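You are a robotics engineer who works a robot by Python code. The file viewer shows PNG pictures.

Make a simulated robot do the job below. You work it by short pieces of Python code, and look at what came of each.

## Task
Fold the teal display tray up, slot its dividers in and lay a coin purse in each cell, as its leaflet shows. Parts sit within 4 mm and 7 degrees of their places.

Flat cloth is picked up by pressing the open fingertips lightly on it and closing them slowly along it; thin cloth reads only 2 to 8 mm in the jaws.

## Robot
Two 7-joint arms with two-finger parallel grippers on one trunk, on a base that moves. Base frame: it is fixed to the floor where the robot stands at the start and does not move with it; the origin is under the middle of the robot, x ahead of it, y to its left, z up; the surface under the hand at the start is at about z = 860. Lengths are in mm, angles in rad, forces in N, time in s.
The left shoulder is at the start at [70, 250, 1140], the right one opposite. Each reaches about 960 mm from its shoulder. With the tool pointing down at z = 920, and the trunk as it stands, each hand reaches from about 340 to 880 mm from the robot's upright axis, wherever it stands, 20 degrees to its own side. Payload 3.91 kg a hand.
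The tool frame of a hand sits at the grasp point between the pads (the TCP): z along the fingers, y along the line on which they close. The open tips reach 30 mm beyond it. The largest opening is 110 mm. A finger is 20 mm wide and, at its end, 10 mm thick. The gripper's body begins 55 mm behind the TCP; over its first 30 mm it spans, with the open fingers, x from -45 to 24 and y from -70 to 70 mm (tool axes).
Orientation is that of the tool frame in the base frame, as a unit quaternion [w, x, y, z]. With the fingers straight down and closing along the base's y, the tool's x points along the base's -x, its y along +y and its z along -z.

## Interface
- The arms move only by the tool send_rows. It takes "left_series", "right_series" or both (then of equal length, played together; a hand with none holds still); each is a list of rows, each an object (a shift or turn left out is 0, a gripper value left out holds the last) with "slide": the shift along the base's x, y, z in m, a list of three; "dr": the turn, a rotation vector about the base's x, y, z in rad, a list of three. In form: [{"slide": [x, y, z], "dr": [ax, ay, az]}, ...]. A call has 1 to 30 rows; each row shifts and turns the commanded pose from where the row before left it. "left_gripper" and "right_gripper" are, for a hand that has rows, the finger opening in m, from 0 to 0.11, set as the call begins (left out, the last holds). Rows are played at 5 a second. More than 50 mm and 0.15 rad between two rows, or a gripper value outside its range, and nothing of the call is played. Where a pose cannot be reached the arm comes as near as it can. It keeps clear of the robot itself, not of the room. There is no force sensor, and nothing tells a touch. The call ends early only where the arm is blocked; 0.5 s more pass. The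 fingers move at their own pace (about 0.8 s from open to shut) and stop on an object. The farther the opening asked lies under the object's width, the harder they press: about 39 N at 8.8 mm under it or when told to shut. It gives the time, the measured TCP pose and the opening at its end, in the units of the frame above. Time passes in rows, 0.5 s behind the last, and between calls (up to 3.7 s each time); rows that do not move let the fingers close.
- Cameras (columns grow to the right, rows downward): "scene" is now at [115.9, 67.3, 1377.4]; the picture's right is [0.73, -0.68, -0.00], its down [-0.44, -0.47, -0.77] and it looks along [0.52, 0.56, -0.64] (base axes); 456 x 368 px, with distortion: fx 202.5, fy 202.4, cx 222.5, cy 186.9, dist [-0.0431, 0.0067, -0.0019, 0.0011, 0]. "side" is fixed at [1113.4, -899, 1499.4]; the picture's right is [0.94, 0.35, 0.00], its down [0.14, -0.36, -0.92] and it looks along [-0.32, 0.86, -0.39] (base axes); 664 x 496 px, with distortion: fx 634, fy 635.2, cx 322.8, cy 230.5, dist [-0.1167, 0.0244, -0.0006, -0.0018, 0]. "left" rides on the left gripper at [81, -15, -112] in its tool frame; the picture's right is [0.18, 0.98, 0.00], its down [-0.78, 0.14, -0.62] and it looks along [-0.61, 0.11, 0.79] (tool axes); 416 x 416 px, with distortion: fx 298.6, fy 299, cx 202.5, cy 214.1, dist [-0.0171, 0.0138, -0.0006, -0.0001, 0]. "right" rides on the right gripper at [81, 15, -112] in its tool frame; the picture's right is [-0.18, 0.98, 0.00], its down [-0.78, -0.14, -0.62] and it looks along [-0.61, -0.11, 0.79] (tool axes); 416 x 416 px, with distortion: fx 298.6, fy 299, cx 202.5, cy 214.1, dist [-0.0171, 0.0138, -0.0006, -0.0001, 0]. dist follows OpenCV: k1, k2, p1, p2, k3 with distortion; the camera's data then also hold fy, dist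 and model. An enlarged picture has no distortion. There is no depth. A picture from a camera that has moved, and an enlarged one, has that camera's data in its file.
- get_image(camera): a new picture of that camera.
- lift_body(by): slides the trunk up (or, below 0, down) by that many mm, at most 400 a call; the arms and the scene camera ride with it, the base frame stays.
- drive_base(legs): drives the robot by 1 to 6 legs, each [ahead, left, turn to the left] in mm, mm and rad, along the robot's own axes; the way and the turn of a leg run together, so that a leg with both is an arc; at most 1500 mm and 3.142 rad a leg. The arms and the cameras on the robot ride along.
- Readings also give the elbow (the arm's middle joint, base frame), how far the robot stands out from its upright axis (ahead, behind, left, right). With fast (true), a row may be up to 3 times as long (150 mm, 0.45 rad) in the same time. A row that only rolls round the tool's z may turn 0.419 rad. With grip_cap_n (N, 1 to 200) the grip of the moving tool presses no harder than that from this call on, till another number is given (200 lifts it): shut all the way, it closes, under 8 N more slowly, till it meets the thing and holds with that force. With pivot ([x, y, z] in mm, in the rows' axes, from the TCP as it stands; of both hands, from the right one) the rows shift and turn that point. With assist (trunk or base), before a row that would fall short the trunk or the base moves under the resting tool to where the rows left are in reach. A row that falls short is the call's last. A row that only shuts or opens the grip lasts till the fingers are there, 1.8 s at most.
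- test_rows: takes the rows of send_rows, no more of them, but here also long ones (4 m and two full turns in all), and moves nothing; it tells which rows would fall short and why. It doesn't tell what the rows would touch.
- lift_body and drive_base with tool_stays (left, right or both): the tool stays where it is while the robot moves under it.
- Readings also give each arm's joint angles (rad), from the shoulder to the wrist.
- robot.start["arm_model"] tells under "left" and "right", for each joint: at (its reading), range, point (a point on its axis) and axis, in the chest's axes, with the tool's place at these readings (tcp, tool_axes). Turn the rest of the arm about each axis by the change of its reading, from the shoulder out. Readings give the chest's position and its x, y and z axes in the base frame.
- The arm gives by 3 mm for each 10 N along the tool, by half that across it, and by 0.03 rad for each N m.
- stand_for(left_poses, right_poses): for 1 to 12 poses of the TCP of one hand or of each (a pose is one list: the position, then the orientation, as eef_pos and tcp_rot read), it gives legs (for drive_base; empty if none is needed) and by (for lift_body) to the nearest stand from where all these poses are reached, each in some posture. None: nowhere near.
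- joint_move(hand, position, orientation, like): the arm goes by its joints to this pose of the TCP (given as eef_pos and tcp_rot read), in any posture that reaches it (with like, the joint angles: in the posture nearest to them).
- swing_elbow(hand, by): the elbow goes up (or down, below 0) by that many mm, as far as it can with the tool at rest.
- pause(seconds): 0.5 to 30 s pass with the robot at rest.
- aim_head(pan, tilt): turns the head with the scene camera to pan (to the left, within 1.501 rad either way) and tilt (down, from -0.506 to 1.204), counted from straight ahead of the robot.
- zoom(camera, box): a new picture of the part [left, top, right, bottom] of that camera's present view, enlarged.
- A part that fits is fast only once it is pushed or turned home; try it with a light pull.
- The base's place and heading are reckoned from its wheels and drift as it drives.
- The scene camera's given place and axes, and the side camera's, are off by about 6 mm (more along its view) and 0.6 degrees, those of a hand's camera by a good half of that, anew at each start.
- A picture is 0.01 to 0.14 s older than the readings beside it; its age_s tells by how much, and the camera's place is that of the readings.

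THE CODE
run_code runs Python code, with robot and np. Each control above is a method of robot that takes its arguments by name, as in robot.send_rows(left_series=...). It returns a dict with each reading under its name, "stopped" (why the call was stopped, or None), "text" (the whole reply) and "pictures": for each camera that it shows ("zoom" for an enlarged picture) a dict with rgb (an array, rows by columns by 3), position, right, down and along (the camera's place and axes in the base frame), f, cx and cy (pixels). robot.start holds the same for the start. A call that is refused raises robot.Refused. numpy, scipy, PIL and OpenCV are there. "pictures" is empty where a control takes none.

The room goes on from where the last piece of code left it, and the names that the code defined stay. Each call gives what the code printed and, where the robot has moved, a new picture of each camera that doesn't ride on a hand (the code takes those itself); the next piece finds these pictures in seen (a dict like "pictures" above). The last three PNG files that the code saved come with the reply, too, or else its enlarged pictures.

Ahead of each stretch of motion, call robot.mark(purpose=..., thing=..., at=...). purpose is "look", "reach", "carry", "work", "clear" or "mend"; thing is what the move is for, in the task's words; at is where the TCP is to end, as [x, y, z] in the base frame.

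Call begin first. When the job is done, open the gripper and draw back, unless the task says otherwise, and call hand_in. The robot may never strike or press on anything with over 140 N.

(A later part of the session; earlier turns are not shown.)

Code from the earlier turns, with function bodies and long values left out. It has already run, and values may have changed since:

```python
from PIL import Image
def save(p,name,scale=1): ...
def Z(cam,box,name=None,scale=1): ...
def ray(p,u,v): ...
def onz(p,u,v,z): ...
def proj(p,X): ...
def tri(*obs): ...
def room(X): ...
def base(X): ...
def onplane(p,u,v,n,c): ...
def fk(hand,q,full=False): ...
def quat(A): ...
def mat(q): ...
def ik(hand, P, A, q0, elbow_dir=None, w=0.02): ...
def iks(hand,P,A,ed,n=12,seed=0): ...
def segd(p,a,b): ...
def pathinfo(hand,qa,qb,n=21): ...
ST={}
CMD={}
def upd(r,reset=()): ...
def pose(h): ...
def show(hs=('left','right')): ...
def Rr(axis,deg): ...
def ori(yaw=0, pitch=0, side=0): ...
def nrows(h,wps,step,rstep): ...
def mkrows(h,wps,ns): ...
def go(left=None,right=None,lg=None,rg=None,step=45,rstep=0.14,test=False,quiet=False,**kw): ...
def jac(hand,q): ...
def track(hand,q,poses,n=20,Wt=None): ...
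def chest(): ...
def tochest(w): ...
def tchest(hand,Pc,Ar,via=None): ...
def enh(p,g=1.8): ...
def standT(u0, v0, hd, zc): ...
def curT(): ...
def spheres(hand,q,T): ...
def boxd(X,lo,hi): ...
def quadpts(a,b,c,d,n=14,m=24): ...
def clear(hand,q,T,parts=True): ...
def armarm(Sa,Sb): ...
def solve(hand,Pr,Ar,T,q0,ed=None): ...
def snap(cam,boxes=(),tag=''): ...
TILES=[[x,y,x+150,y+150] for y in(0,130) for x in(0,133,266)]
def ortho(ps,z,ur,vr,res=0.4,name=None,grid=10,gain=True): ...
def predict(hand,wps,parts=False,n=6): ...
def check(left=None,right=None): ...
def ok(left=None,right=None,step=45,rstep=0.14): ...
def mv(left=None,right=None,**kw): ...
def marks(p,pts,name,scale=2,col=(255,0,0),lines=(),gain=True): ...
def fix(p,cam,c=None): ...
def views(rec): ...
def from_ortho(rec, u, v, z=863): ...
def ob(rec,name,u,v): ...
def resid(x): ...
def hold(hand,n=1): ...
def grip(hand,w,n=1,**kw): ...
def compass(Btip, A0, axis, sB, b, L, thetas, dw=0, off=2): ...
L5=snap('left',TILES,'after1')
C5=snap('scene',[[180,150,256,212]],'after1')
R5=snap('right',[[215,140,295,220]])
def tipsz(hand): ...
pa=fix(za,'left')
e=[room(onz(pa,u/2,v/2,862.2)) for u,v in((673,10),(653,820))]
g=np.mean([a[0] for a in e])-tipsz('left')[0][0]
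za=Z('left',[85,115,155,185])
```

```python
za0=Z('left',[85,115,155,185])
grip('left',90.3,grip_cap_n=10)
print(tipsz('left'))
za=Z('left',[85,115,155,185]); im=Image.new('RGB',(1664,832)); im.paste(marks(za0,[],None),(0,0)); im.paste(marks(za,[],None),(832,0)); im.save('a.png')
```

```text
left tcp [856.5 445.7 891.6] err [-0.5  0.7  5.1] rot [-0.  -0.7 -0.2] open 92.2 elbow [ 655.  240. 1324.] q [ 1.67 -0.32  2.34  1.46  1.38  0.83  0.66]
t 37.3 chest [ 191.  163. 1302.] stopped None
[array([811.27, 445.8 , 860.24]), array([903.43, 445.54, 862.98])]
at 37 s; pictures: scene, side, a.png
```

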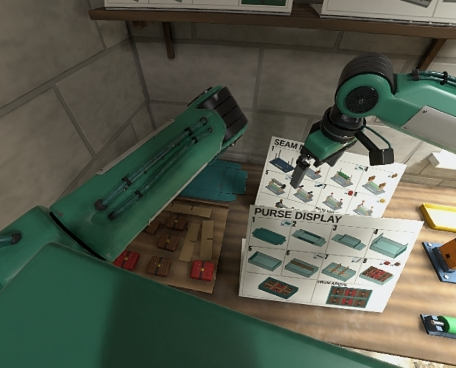

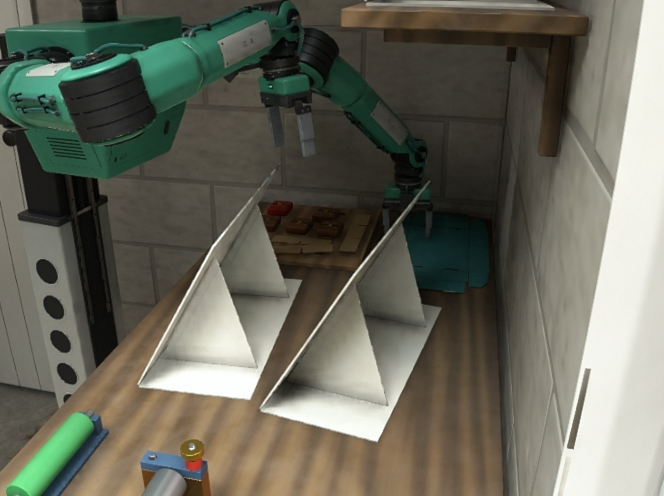

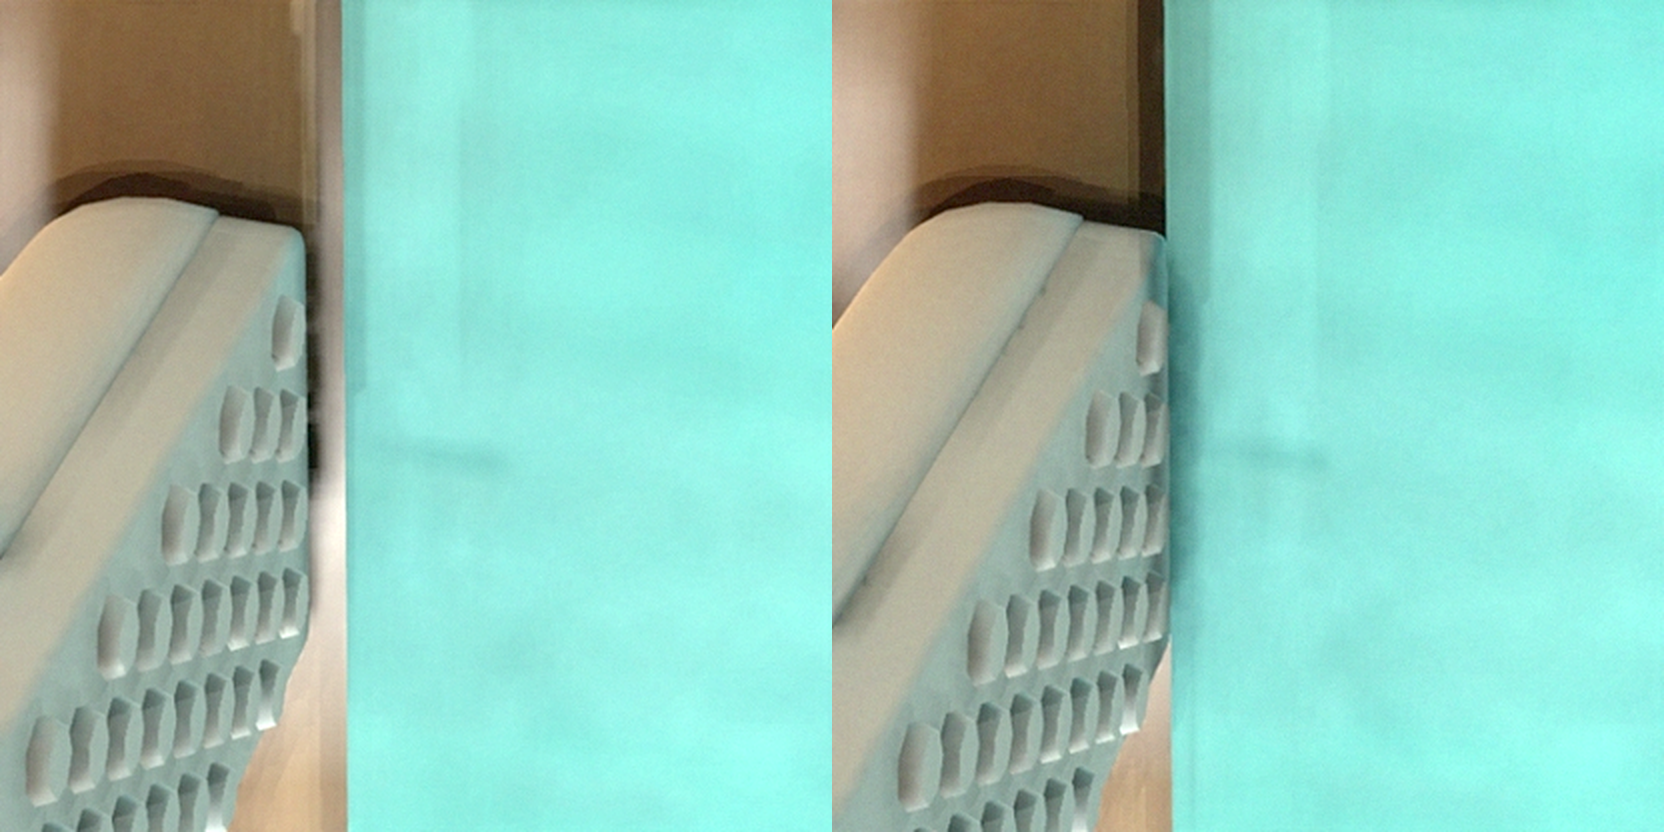

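```python
robot.mark(purpose='work',thing='near long wall of the display tray',at=list(base([862,445,891])))
A0=ori(-90,1); Bt=room(CMD['left'][0])+A0@np.array([0,92/2+8,30]); print(Bt)
wp=compass(Bt,A0,[0,1,0],1,43.5,48.7,[1.5,3,4.5],dw=-0.2,off=8)
go(wp)
print(tipsz('left'))
za=Z('left',[85,115,155,185]); zb=Z('scene',[180,150,256,212]); im=Image.new('RGB',(1744,832)); im.paste(marks(za,[],None),(0,0)); im.paste(marks(zb,[],None),(832,0)); im.save('a.png')
```

```text
[911.52 445.   857.45]
left tcp [860.3 444.3 896.2] err [ 0.7 -0.7  5.5] rot [ 0.3 -0.8 -0.1] open 91.0 elbow [ 654.  242. 1317.] q [ 1.64 -0.31  2.3   1.4   1.29  0.92  0.76]
t 39.2 chest [ 190.  163. 1302.] stopped None
[array([813.46, 444.53, 868.35]), array([904.36, 444.42, 864.12])]
at 39 s; pictures: scene, side, a.png
```

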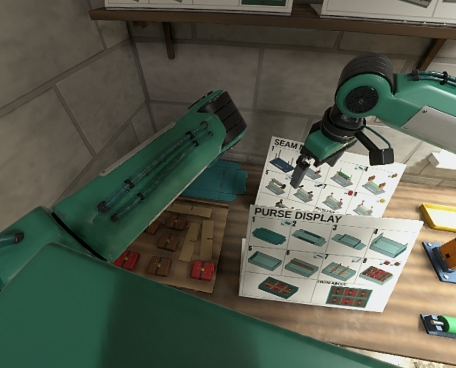

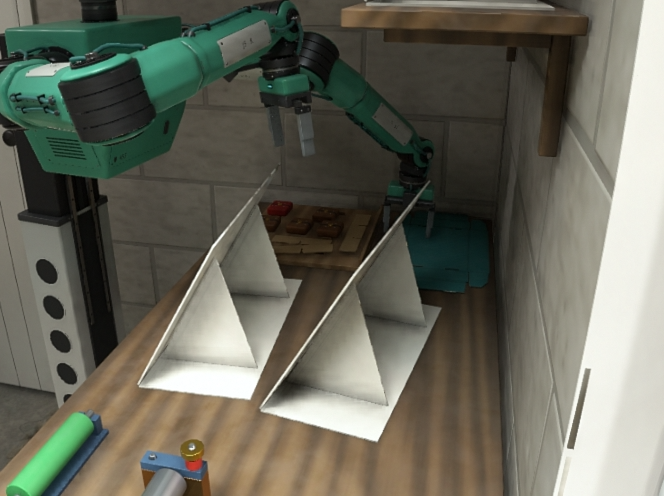

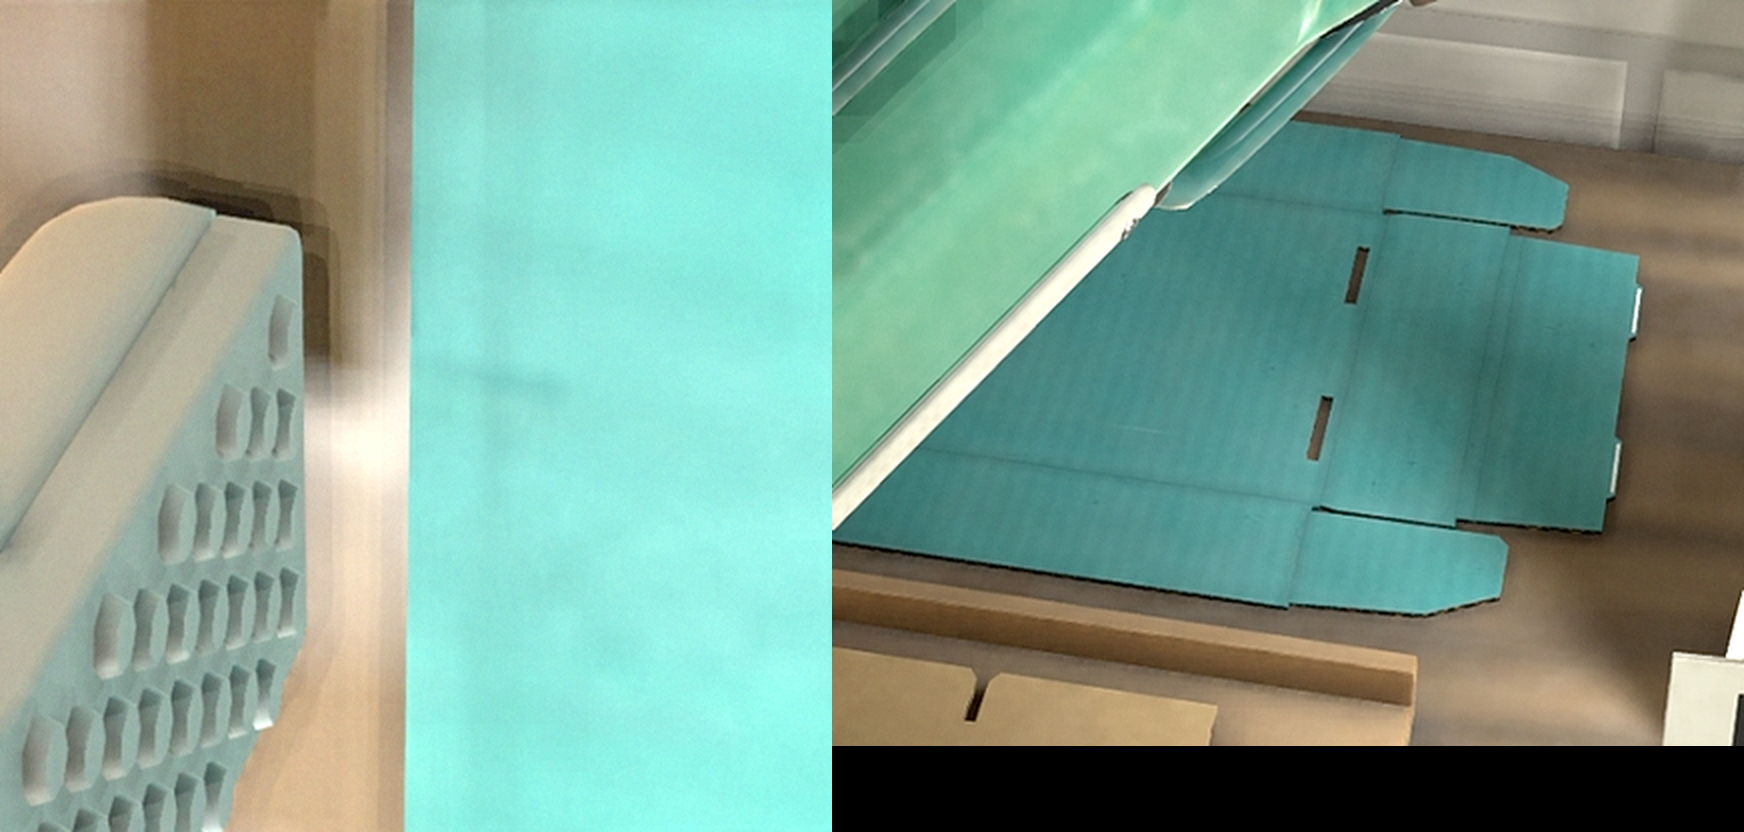

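```python
pa=fix(za,'left'); print([room(onz(pa,u/2,v/2,862.2)) for u,v in((414,10),(405,820))], 'mark',room(onz(pa,520/2,381/2,862.2)))
p0=fix(za0,'left'); print([room(onz(p0,u/2,v/2,862.2)) for u,v in((343,10),(348,820))],'mark',room(onz(p0,470/2,456/2,862.2)))
print('pad tip on z',[room(onz(pa,u/2,v/2,868.3)) for u,v in((301,228),(305,620))],[room(onz(p0,u/2,v/2,860)) for u,v in((304,230),(310,625))])
z1=Z('right',[245,150,295,200]); save(enh(z1),'a.png',2)
z2=Z('side',[440,262,500,300]); save(enh(z2),'b.png',1.5)
z3=Z('left',[270,145,350,225]); save(enh(z3),'c.png',2)
```

```text
[array([811.88, 462.84, 862.2 ]), array([811.76, 422.66, 862.2 ])] mark [816.69 446.91 862.2 ]
[array([810.55, 464.89, 862.2 ]), array([810.46, 426.48, 862.2 ])] mark [815.73 446.06 862.2 ]
pad tip on z [array([808.86, 455.17, 868.3 ]), array([808.82, 436.55, 868.3 ])] [array([808.43, 454.28, 860.  ]), array([808.42, 435.26, 860.  ])]
at 39 s; pictures: a.png, b.png, c.png
```

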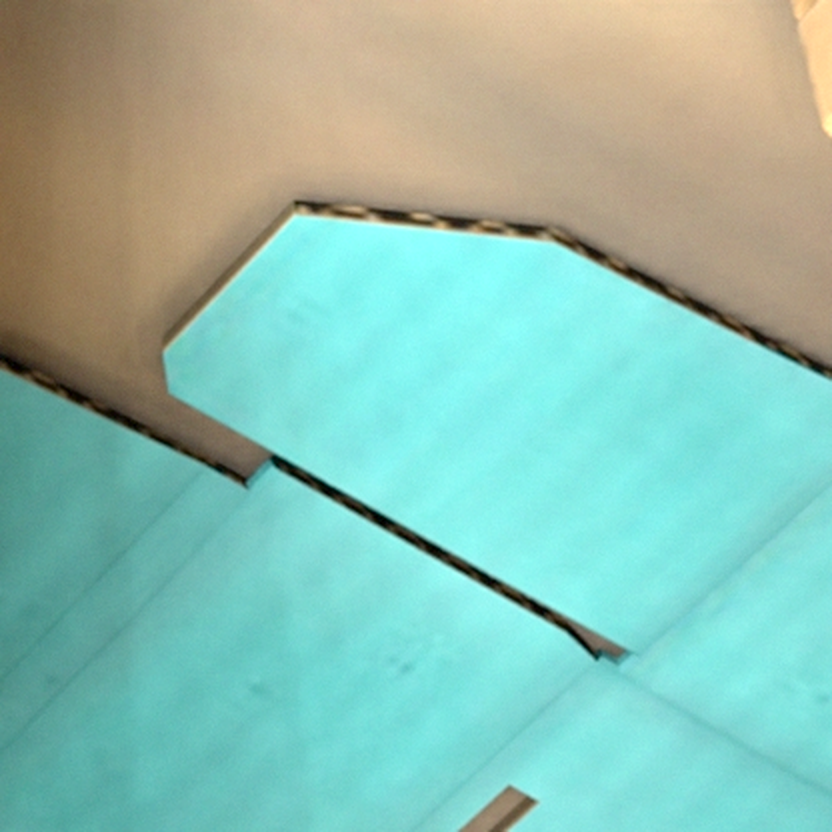

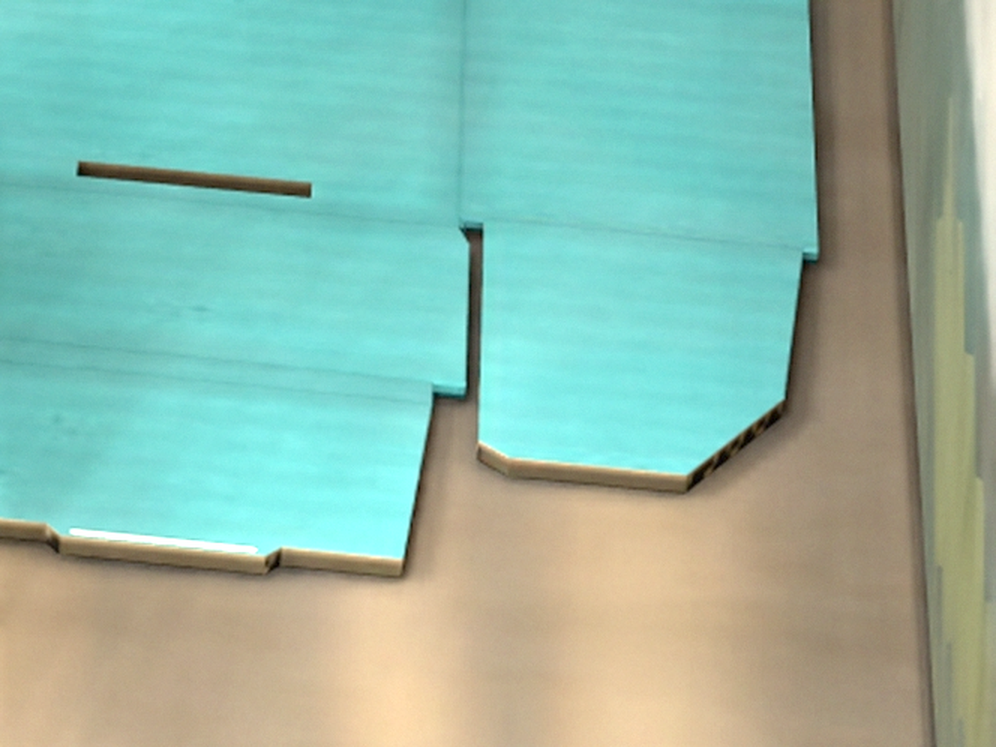

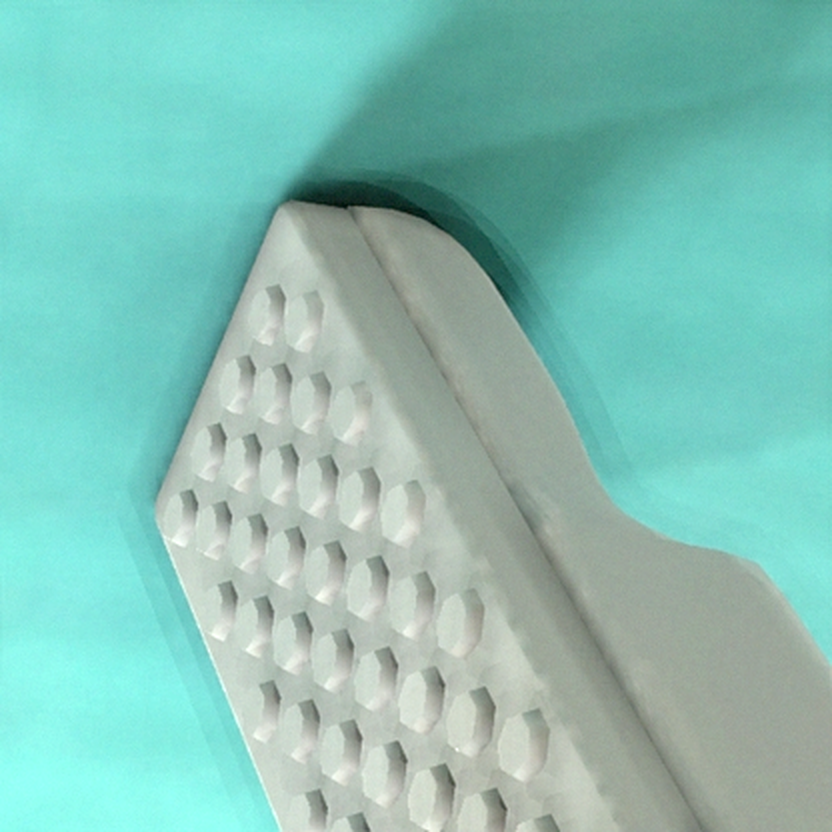

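```python
r=robot.pause(seconds=0.5); upd(r); show(('left',)); print(r['text'])
za=Z('left',[85,115,155,185]); z3=Z('left',[270,145,350,225])
P,A=pose('left'); w=ST['left_opening']/2+0.94
tips=[P+A@np.array([x,s*w,29.05]) for x in(-10,10) for s in(-1,1)]
im=Image.new('RGB',(1664,832)); im.paste(marks(fix(za,'left'),tips,None),(0,0)); im.paste(marks(fix(z3,'left'),tips,None),(832,0)); im.save('a.png')
```

```text
left tcp [860.2 444.3 896.1] err [ 0.6 -0.7  5.4] rot [ 0.3 -1.  -0.1] open 91.5 elbow [ 656.  244. 1315.] q [ 1.64 -0.31  2.3   1.4   1.3   0.92  0.75]
t 39.7 chest [ 190.  163. 1302.] stopped None
time_s: 39.7
left_eef_pos: [788.1, 562.4, 896.1]
left_tcp_rot: [-0.016, 0.655, 0.755, -0.015]
left_opening: 91.5
left_joint angles: [1.644, -0.314, 2.304, 1.403, 1.299, 0.915, 0.752]
left_elbow: [615.0, 334.7, 1315.3]
right_eef_pos: [673.2, 108.6, 1221.4]
right_tcp_rot: [0.066, -0.421, 0.904, -0.02]
right_opening: 110.0
right_joint angles: [1.689, 0.562, -1.405, 1.988, 1.618, -1.702, 0.562]
right_elbow: [577.1, -253.6, 1346.4]
trunk travel left (down, up): [-736.0, 204.0]
robot x, y, heading: [159.7, 188.3, 0.007]
stands out: [696.0, 290.0, 475.0, 519.0]
chest position: [165.1, 188.3, 1301.9]
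chest axes: [[1.0, 0.0054, -0.0037], [-0.0054, 1.0, 0.0008], [0.0037, -0.0008, 1.0]]
head pan, tilt: [0.298, 0.848]
at 40 s; pictures: scene, side, a.png
```

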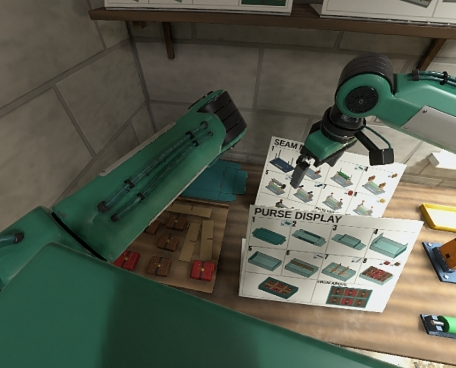

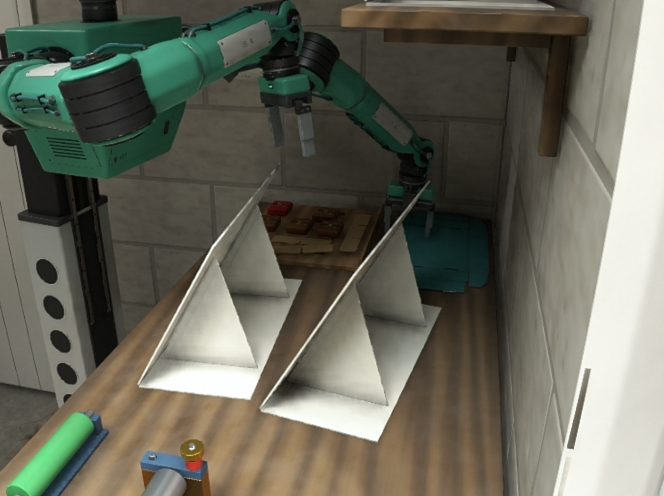

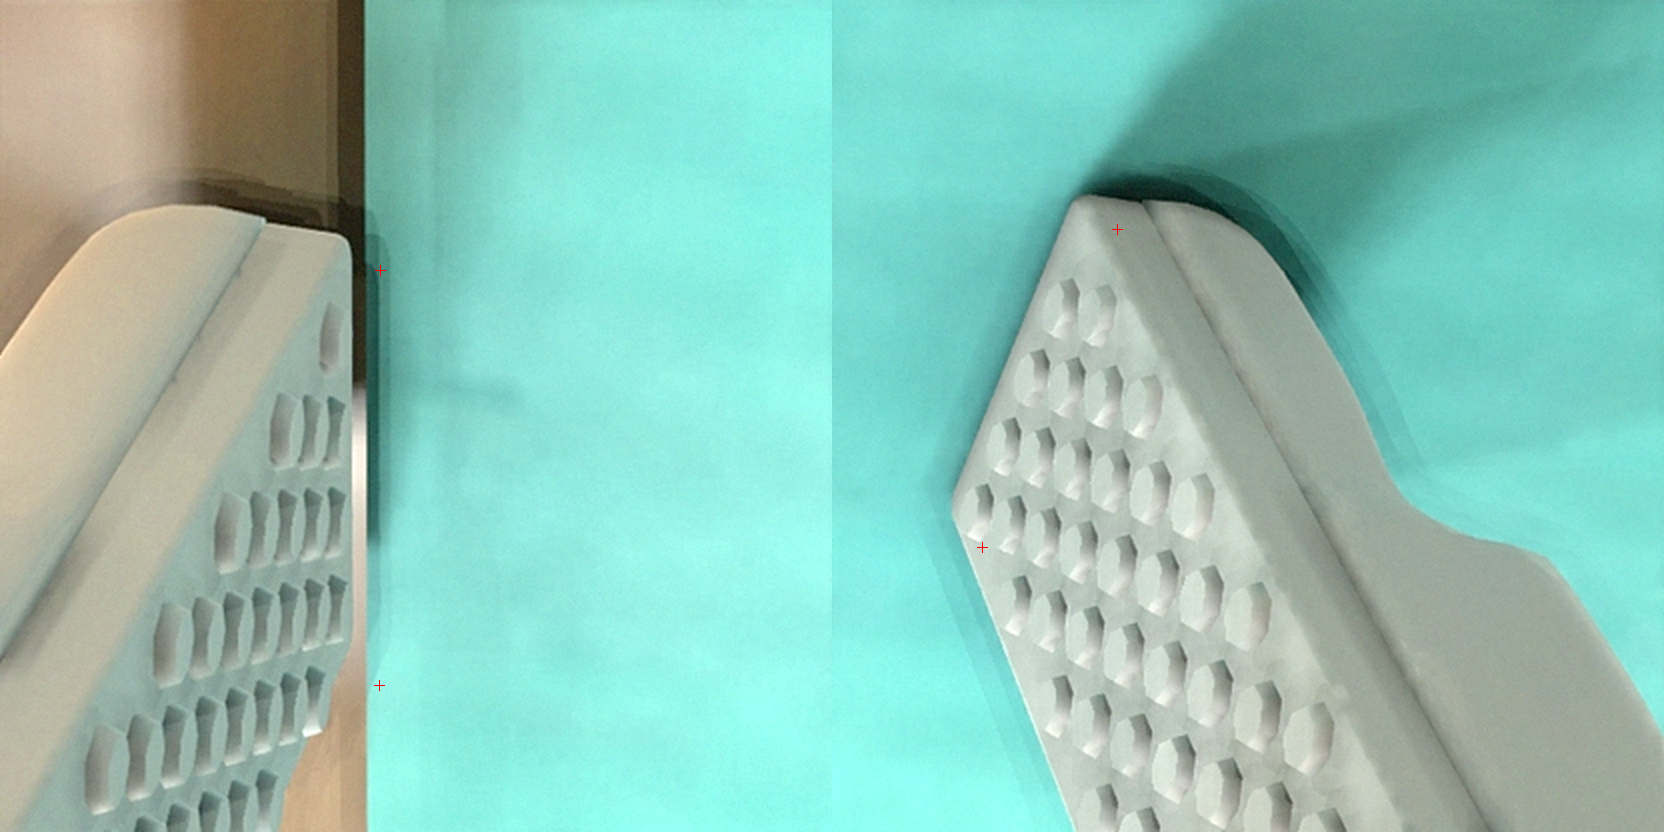

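```python
robot.mark(purpose='mend',thing='near long wall of the display tray',at=list(base([857,445,887])))
grip('left',100,grip_cap_n=9)
go([([857,445,886.5],ori(-90,1))],step=2.5)
za0=Z('left',[75,115,145,185])
grip('left',78,grip_cap_n=9)
za=Z('left',[75,115,145,185]); im=Image.new('RGB',(1664,832)); im.paste(marks(za0,[],None),(0,0)); im.paste(marks(za,[],None),(832,0)); im.save('a.png'); print(tipsz('left'))
```

```text
left tcp [859.1 444.8 895.5] err [-0.5 -0.2  4.8] rot [ 0.  -0.6 -0.1] open 100.1 elbow [ 657.  246. 1317.] q [ 1.64 -0.31  2.3   1.4   1.29  0.92  0.76]
t 40.2 chest [ 191.  163. 1302.] stopped None
left tcp [856.5 445.9 891.3] err [-0.5  0.9  4.8] rot [ 0.2 -0.6 -0.2] open 99.9 elbow [ 653.  238. 1324.] q [ 1.67 -0.32  2.34  1.46  1.39  0.83  0.65]
t 41.0 chest [ 191.  163. 1302.] stopped None
left tcp [854.7 444.6 892.9] err [-2.3 -0.4  6.4] rot [ 0.2 -0.8 -0. ] open 80.4 elbow [ 653.  238. 1324.] q [ 1.67 -0.32  2.34  1.47  1.39  0.83  0.65]
t 42.9 chest [ 190.  163. 1301.] stopped None
[array([815.45, 444.74, 861.65]), array([895.81, 444.73, 864.18])]
at 43 s; pictures: scene, side, a.png
```

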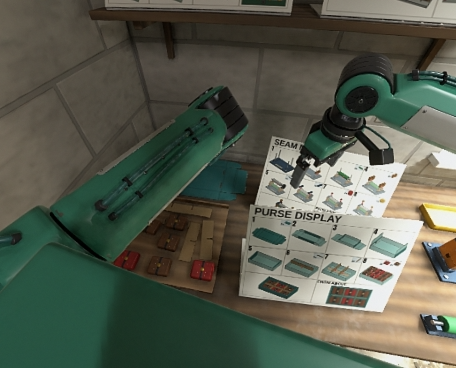

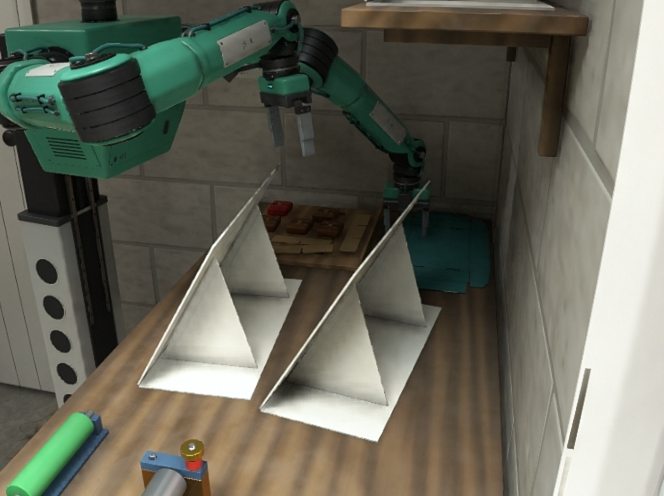

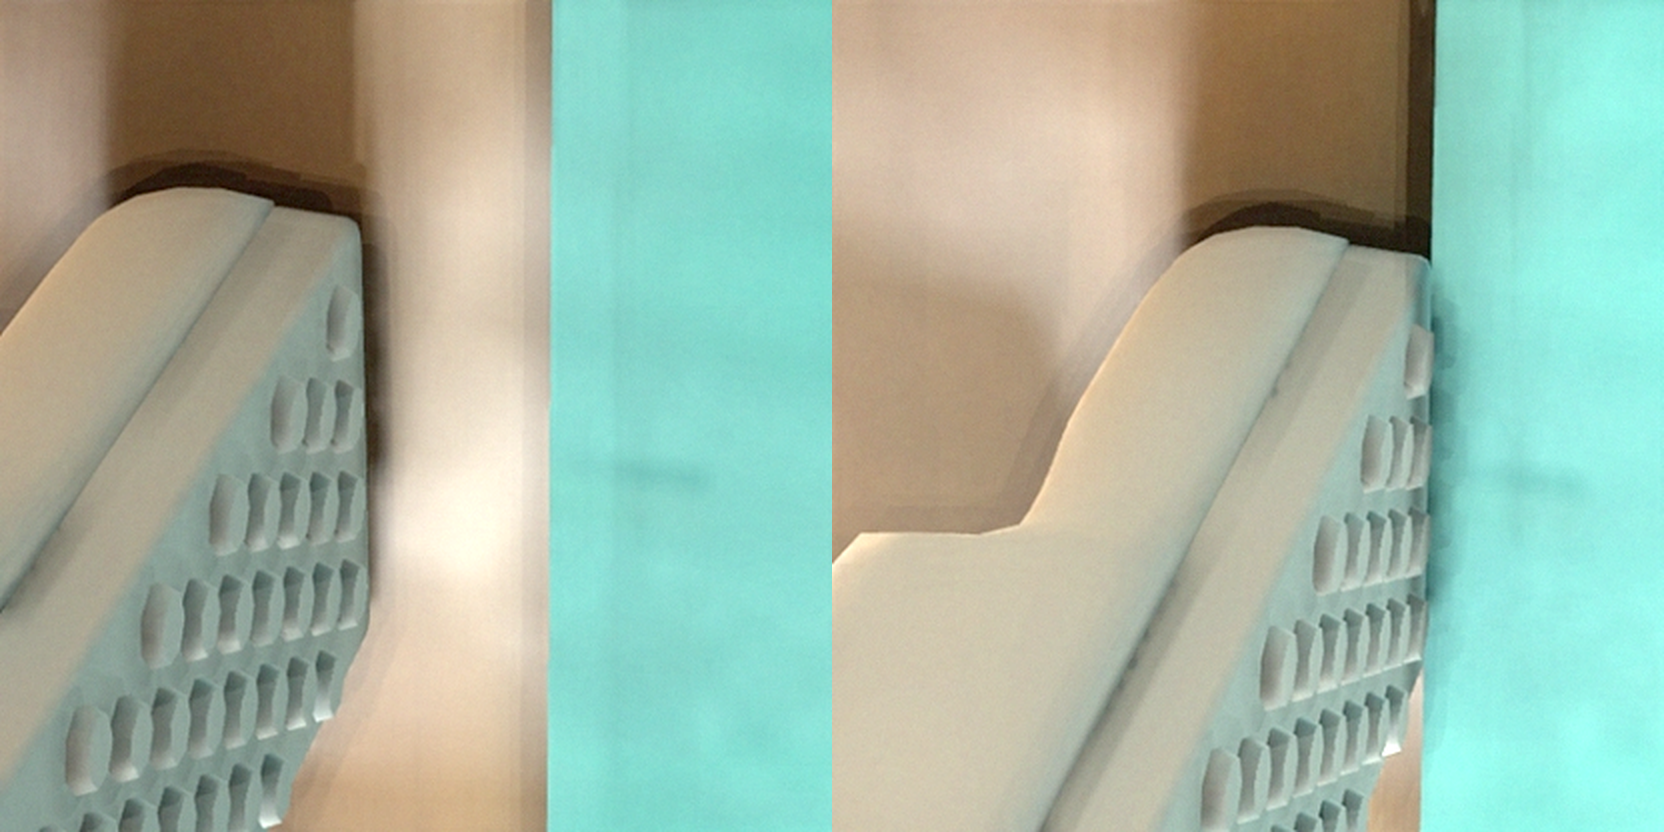

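```python
robot.mark(purpose='work',thing='near long wall of the display tray',at=list(base([863,445,893])))
A0=ori(-90,1); Bt=room(CMD['left'][0])+A0@np.array([0,78/2+6,30]); print(Bt)
wp=compass(Bt,A0,[0,1,0],1,30,48.7,[3,6,9],dw=-0.7,off=6)
go(wp,lg=50,grip_cap_n=9)
print(tipsz('left'))
za=Z('left',[85,100,185,200]); zb=Z('scene',[180,150,256,212]); im=Image.new('RGB',(1744,832)); im.paste(marks(za,[],None),(0,0)); im.paste(marks(zb,[],None),(832,0)); im.save('a.png')
```

```text
[902.52 445.   857.29]
left tcp [863.  445.  897.7] err [0.6 0.  4.5] rot [-0.1 -0.9  0.1] open 65.2 elbow [ 657.  248. 1308.] q [ 1.62 -0.3   2.27  1.33  1.22  1.01  0.84]
t 44.2 chest [ 190.  162. 1300.] stopped None
[array([826.99, 444.96, 871.94]), array([891.69, 445.06, 863.91])]
at 44 s; pictures: scene, side, a.png
```

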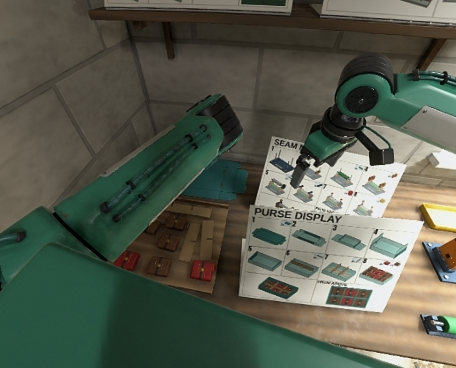

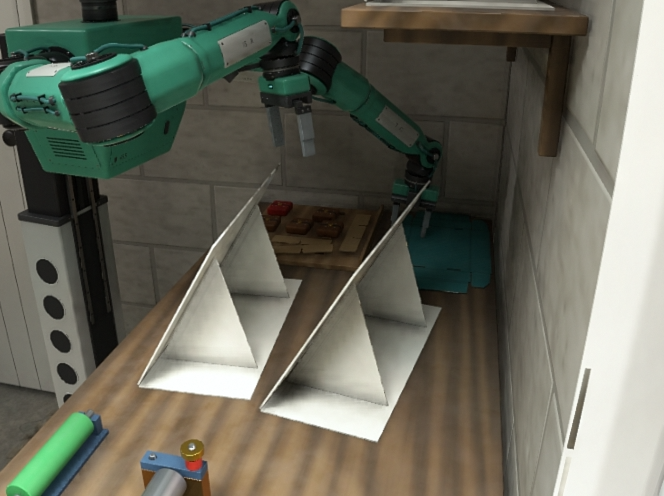

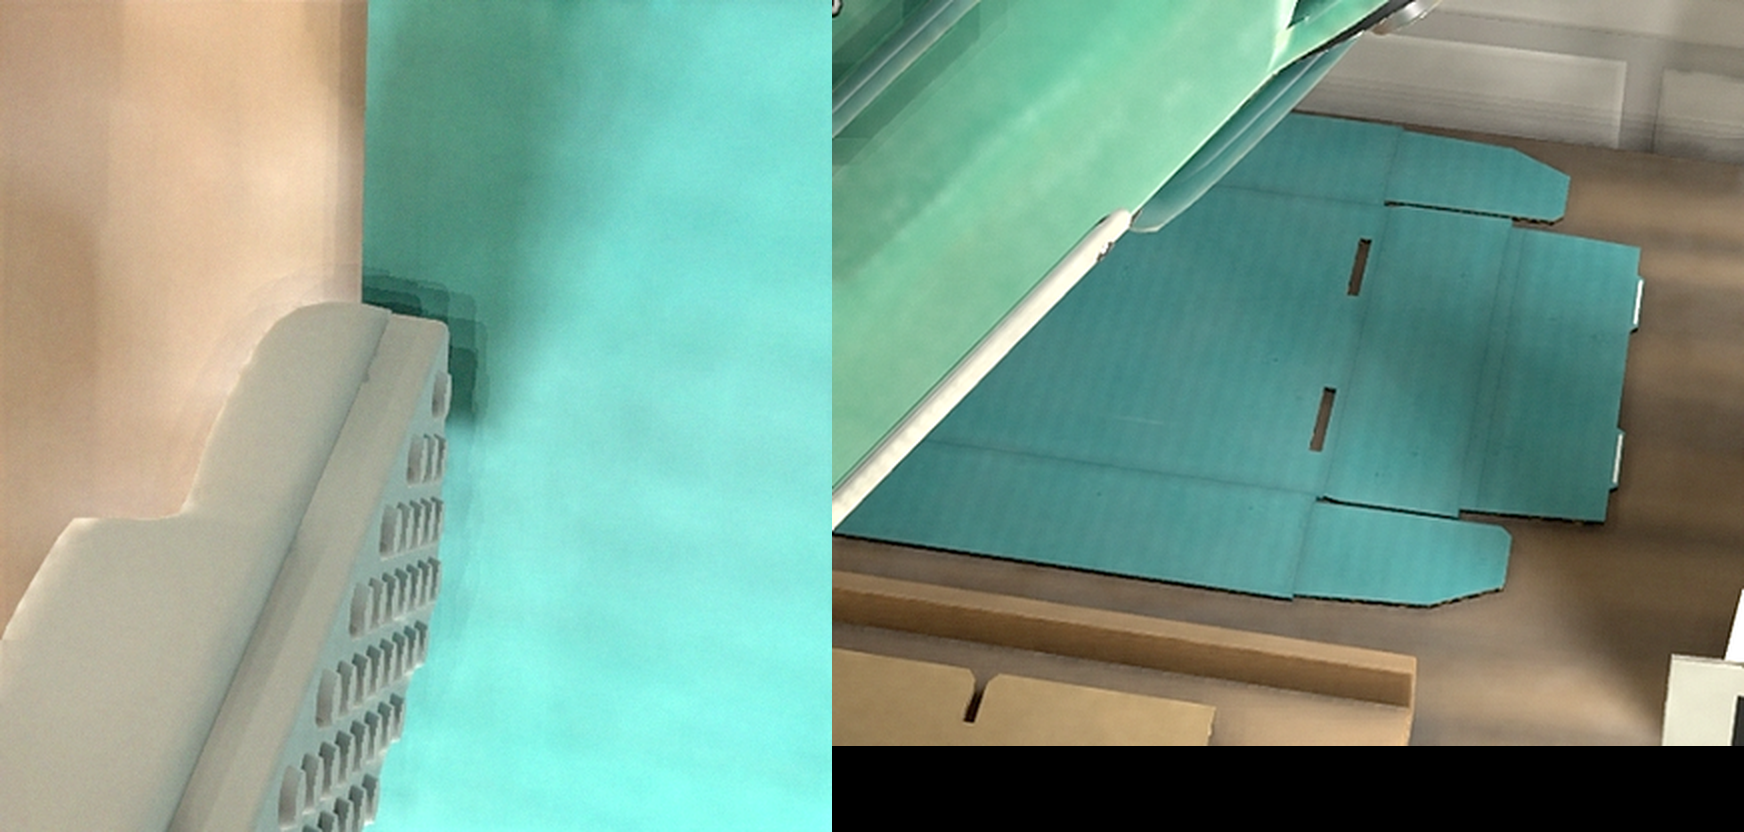

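```python
robot.mark(purpose='mend',thing='near long wall of the display tray',at=list(base([864,440,900])))
go([([862,445,906],ori(-90,-3))],step=14,rstep=0.1,grip_cap_n=200,lg=ST['left_opening']+5,quiet=True)
go([([863,440,900],ori(-90,1.5))],lg=110,step=4)
L6=snap('left',TILES[:3]+[[60,110,210,260]])
ortho(views(L6),862.2,(770,950),(380,540),0.2,'a.png')
z2=Z('side',[440,205,510,300]); save(enh(z2),'b.png',1.5)
```

```text
left tcp [861.8 439.6 901.7] err [-1.2 -0.4  1.7] rot [-0.   0.3 -0. ] open 110.1 elbow [ 654.  237. 1332.] q [ 1.69 -0.33  2.34  1.46  1.35  0.85  0.69]
t 46.1 chest [ 192.  164. 1299.] stopped None
at 46 s; pictures: scene, side, a.png, b.png
```

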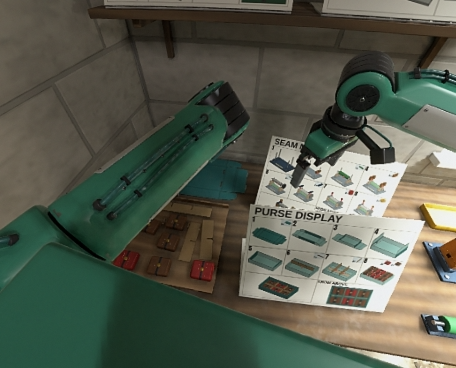

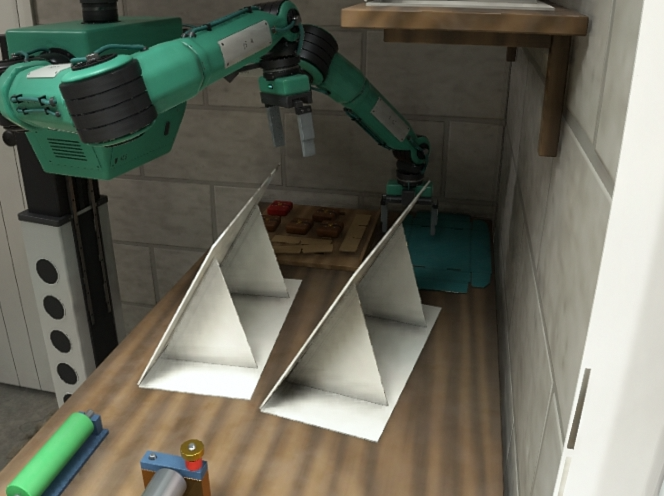

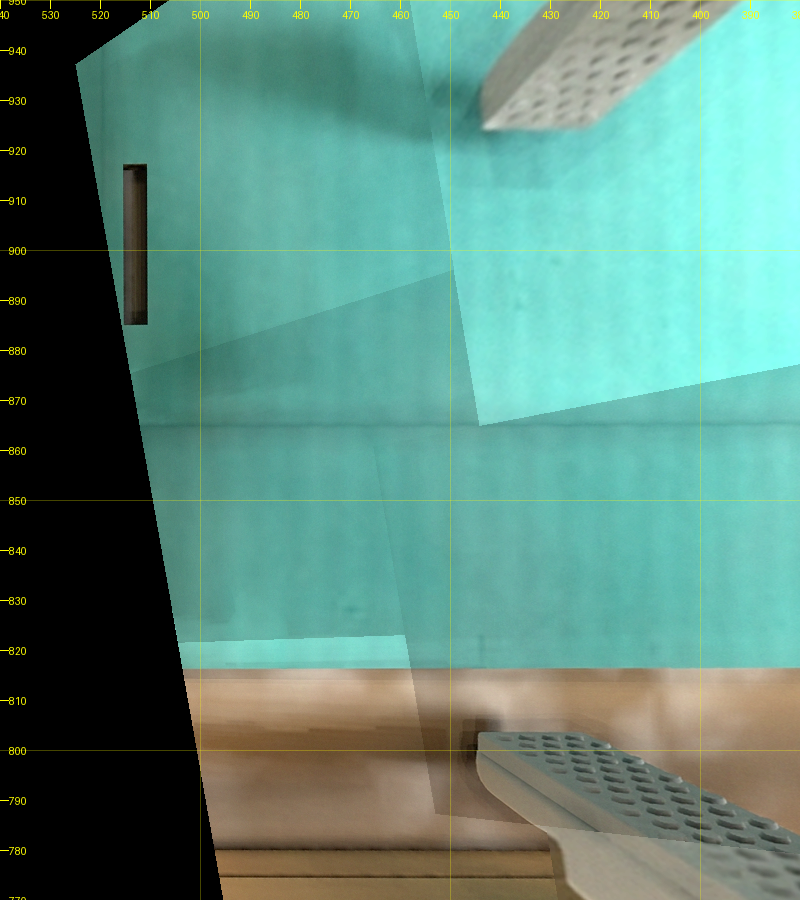

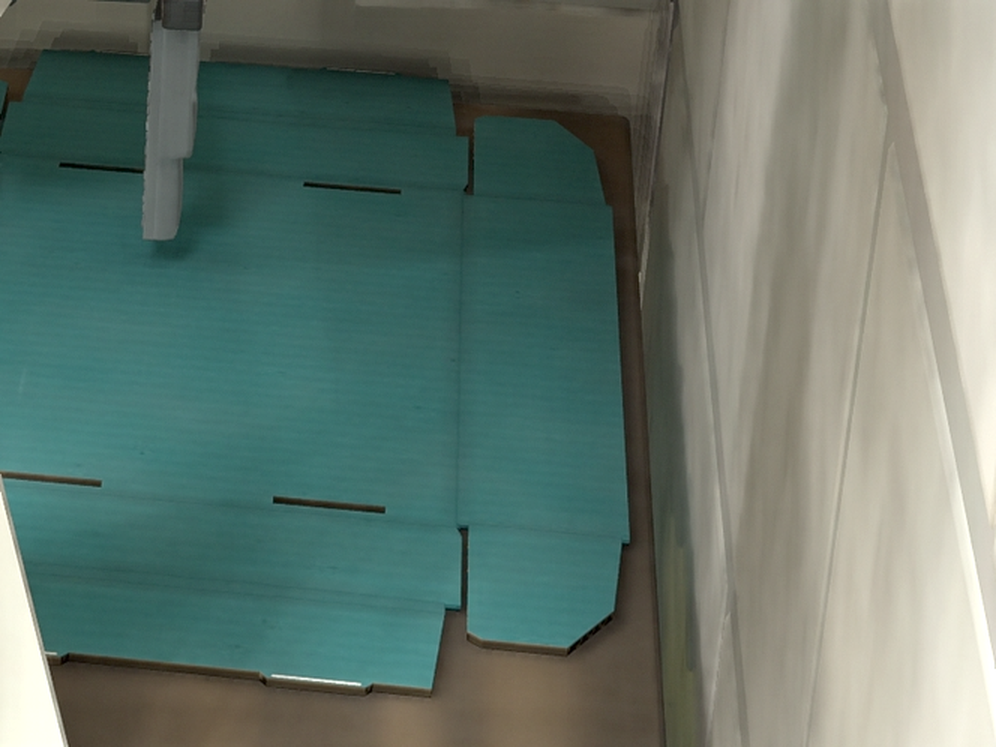

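```python
robot.mark(purpose='work',thing='near long wall of the display tray',at=list(base([890,440,888.5])))
go([([866,440,888.5],None,7),([884,440,888.5],None,9),([890,440,888.5],None,3)]); print(tipsz('left'))
def edgeview(ur,vr,name,z=862.2,res=0.2,cam='left'):
    rec=snap(cam,TILES); ortho(views(rec),z,ur,vr,res,name); return rec
L7=edgeview((790,970),(380,540),'a.png')
z2=Z('side',[440,205,510,300]); save(enh(z2),'b.png',1.5)
```

```text
left tcp [888.7 439.8 891.1] err [-1.3 -0.2  2.6] rot [ 0.1  0.  -0.1] open 110.1 elbow [ 659.  250. 1311.] q [ 1.64 -0.29  2.31  1.34  1.32  0.87  0.77]
t 47.7 chest [ 191.  164. 1300.] stopped None
[array([834.39, 439.95, 859.7 ]), array([944.45, 439.8 , 862.52])]
at 48 s; pictures: scene, side, a.png, b.png
```

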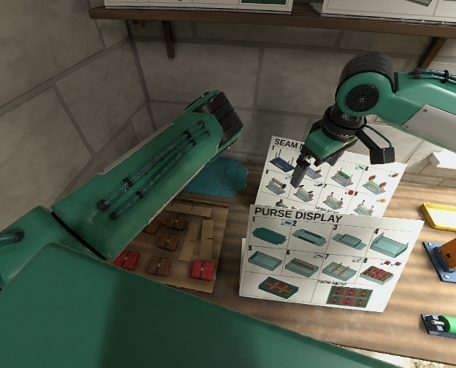

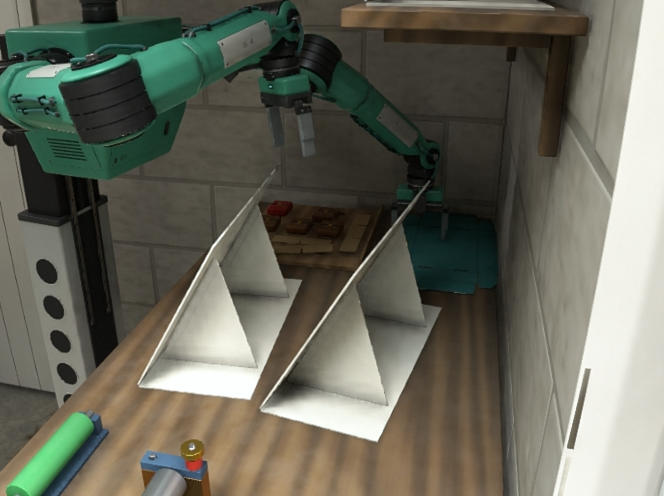

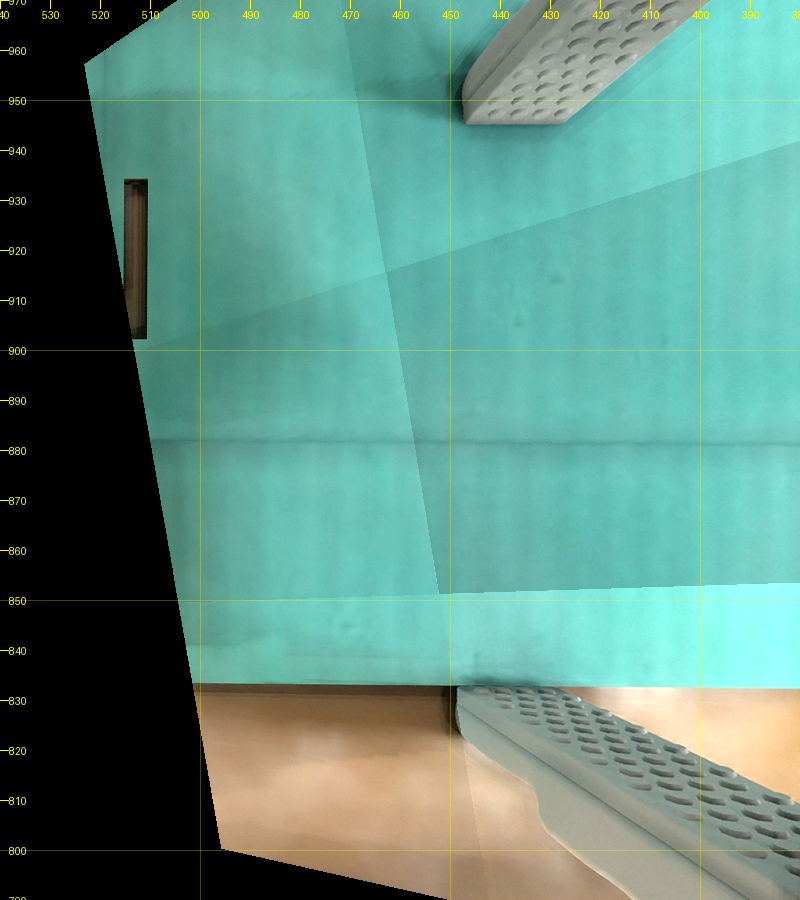

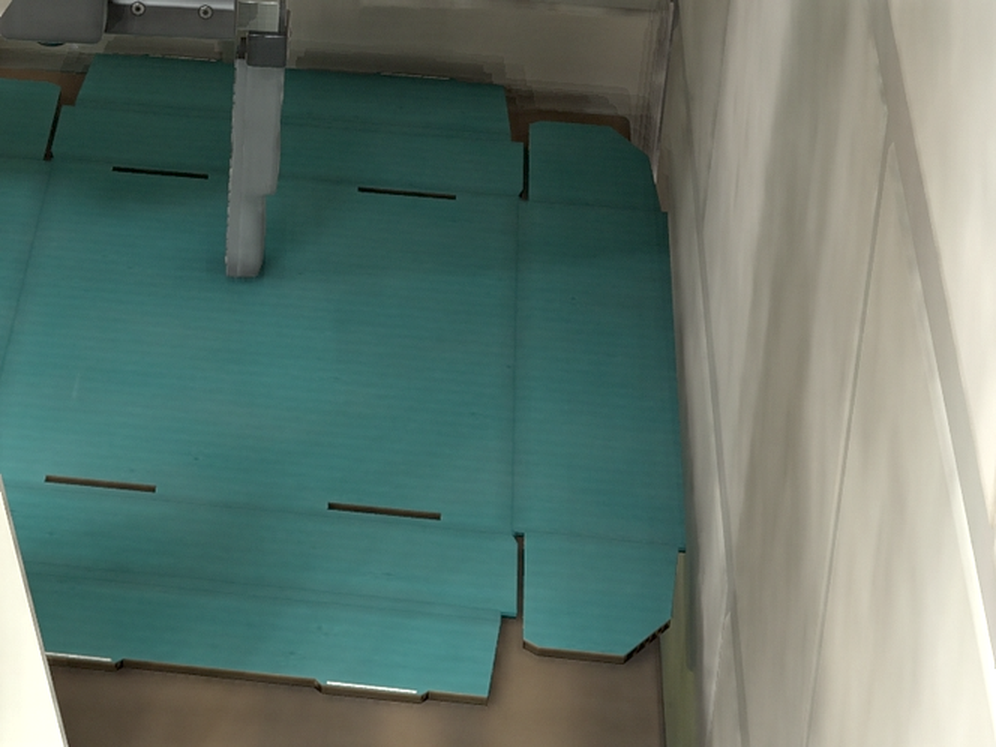

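```python
go([([895.5,440,888.5],None,2.8)]); print(tipsz('left'))
L7=edgeview((790,970),(380,540),'a.png')
z2=Z('side',[440,205,510,300]); save(enh(z2),'b.png',1.5)
```

```text
left tcp [889.2 438.6 891.1] err [-6.3 -1.4  2.6] rot [-0.1  0.4  0.1] open 110.1 elbow [ 663.  248. 1310.] q [ 1.63 -0.29  2.31  1.32  1.31  0.88  0.79]
t 48.4 chest [ 189.  164. 1300.] stopped None
[array([834.73, 438.44, 860.02]), array([944.81, 438.59, 862.19])]
at 48 s; pictures: scene, side, a.png, b.png
```

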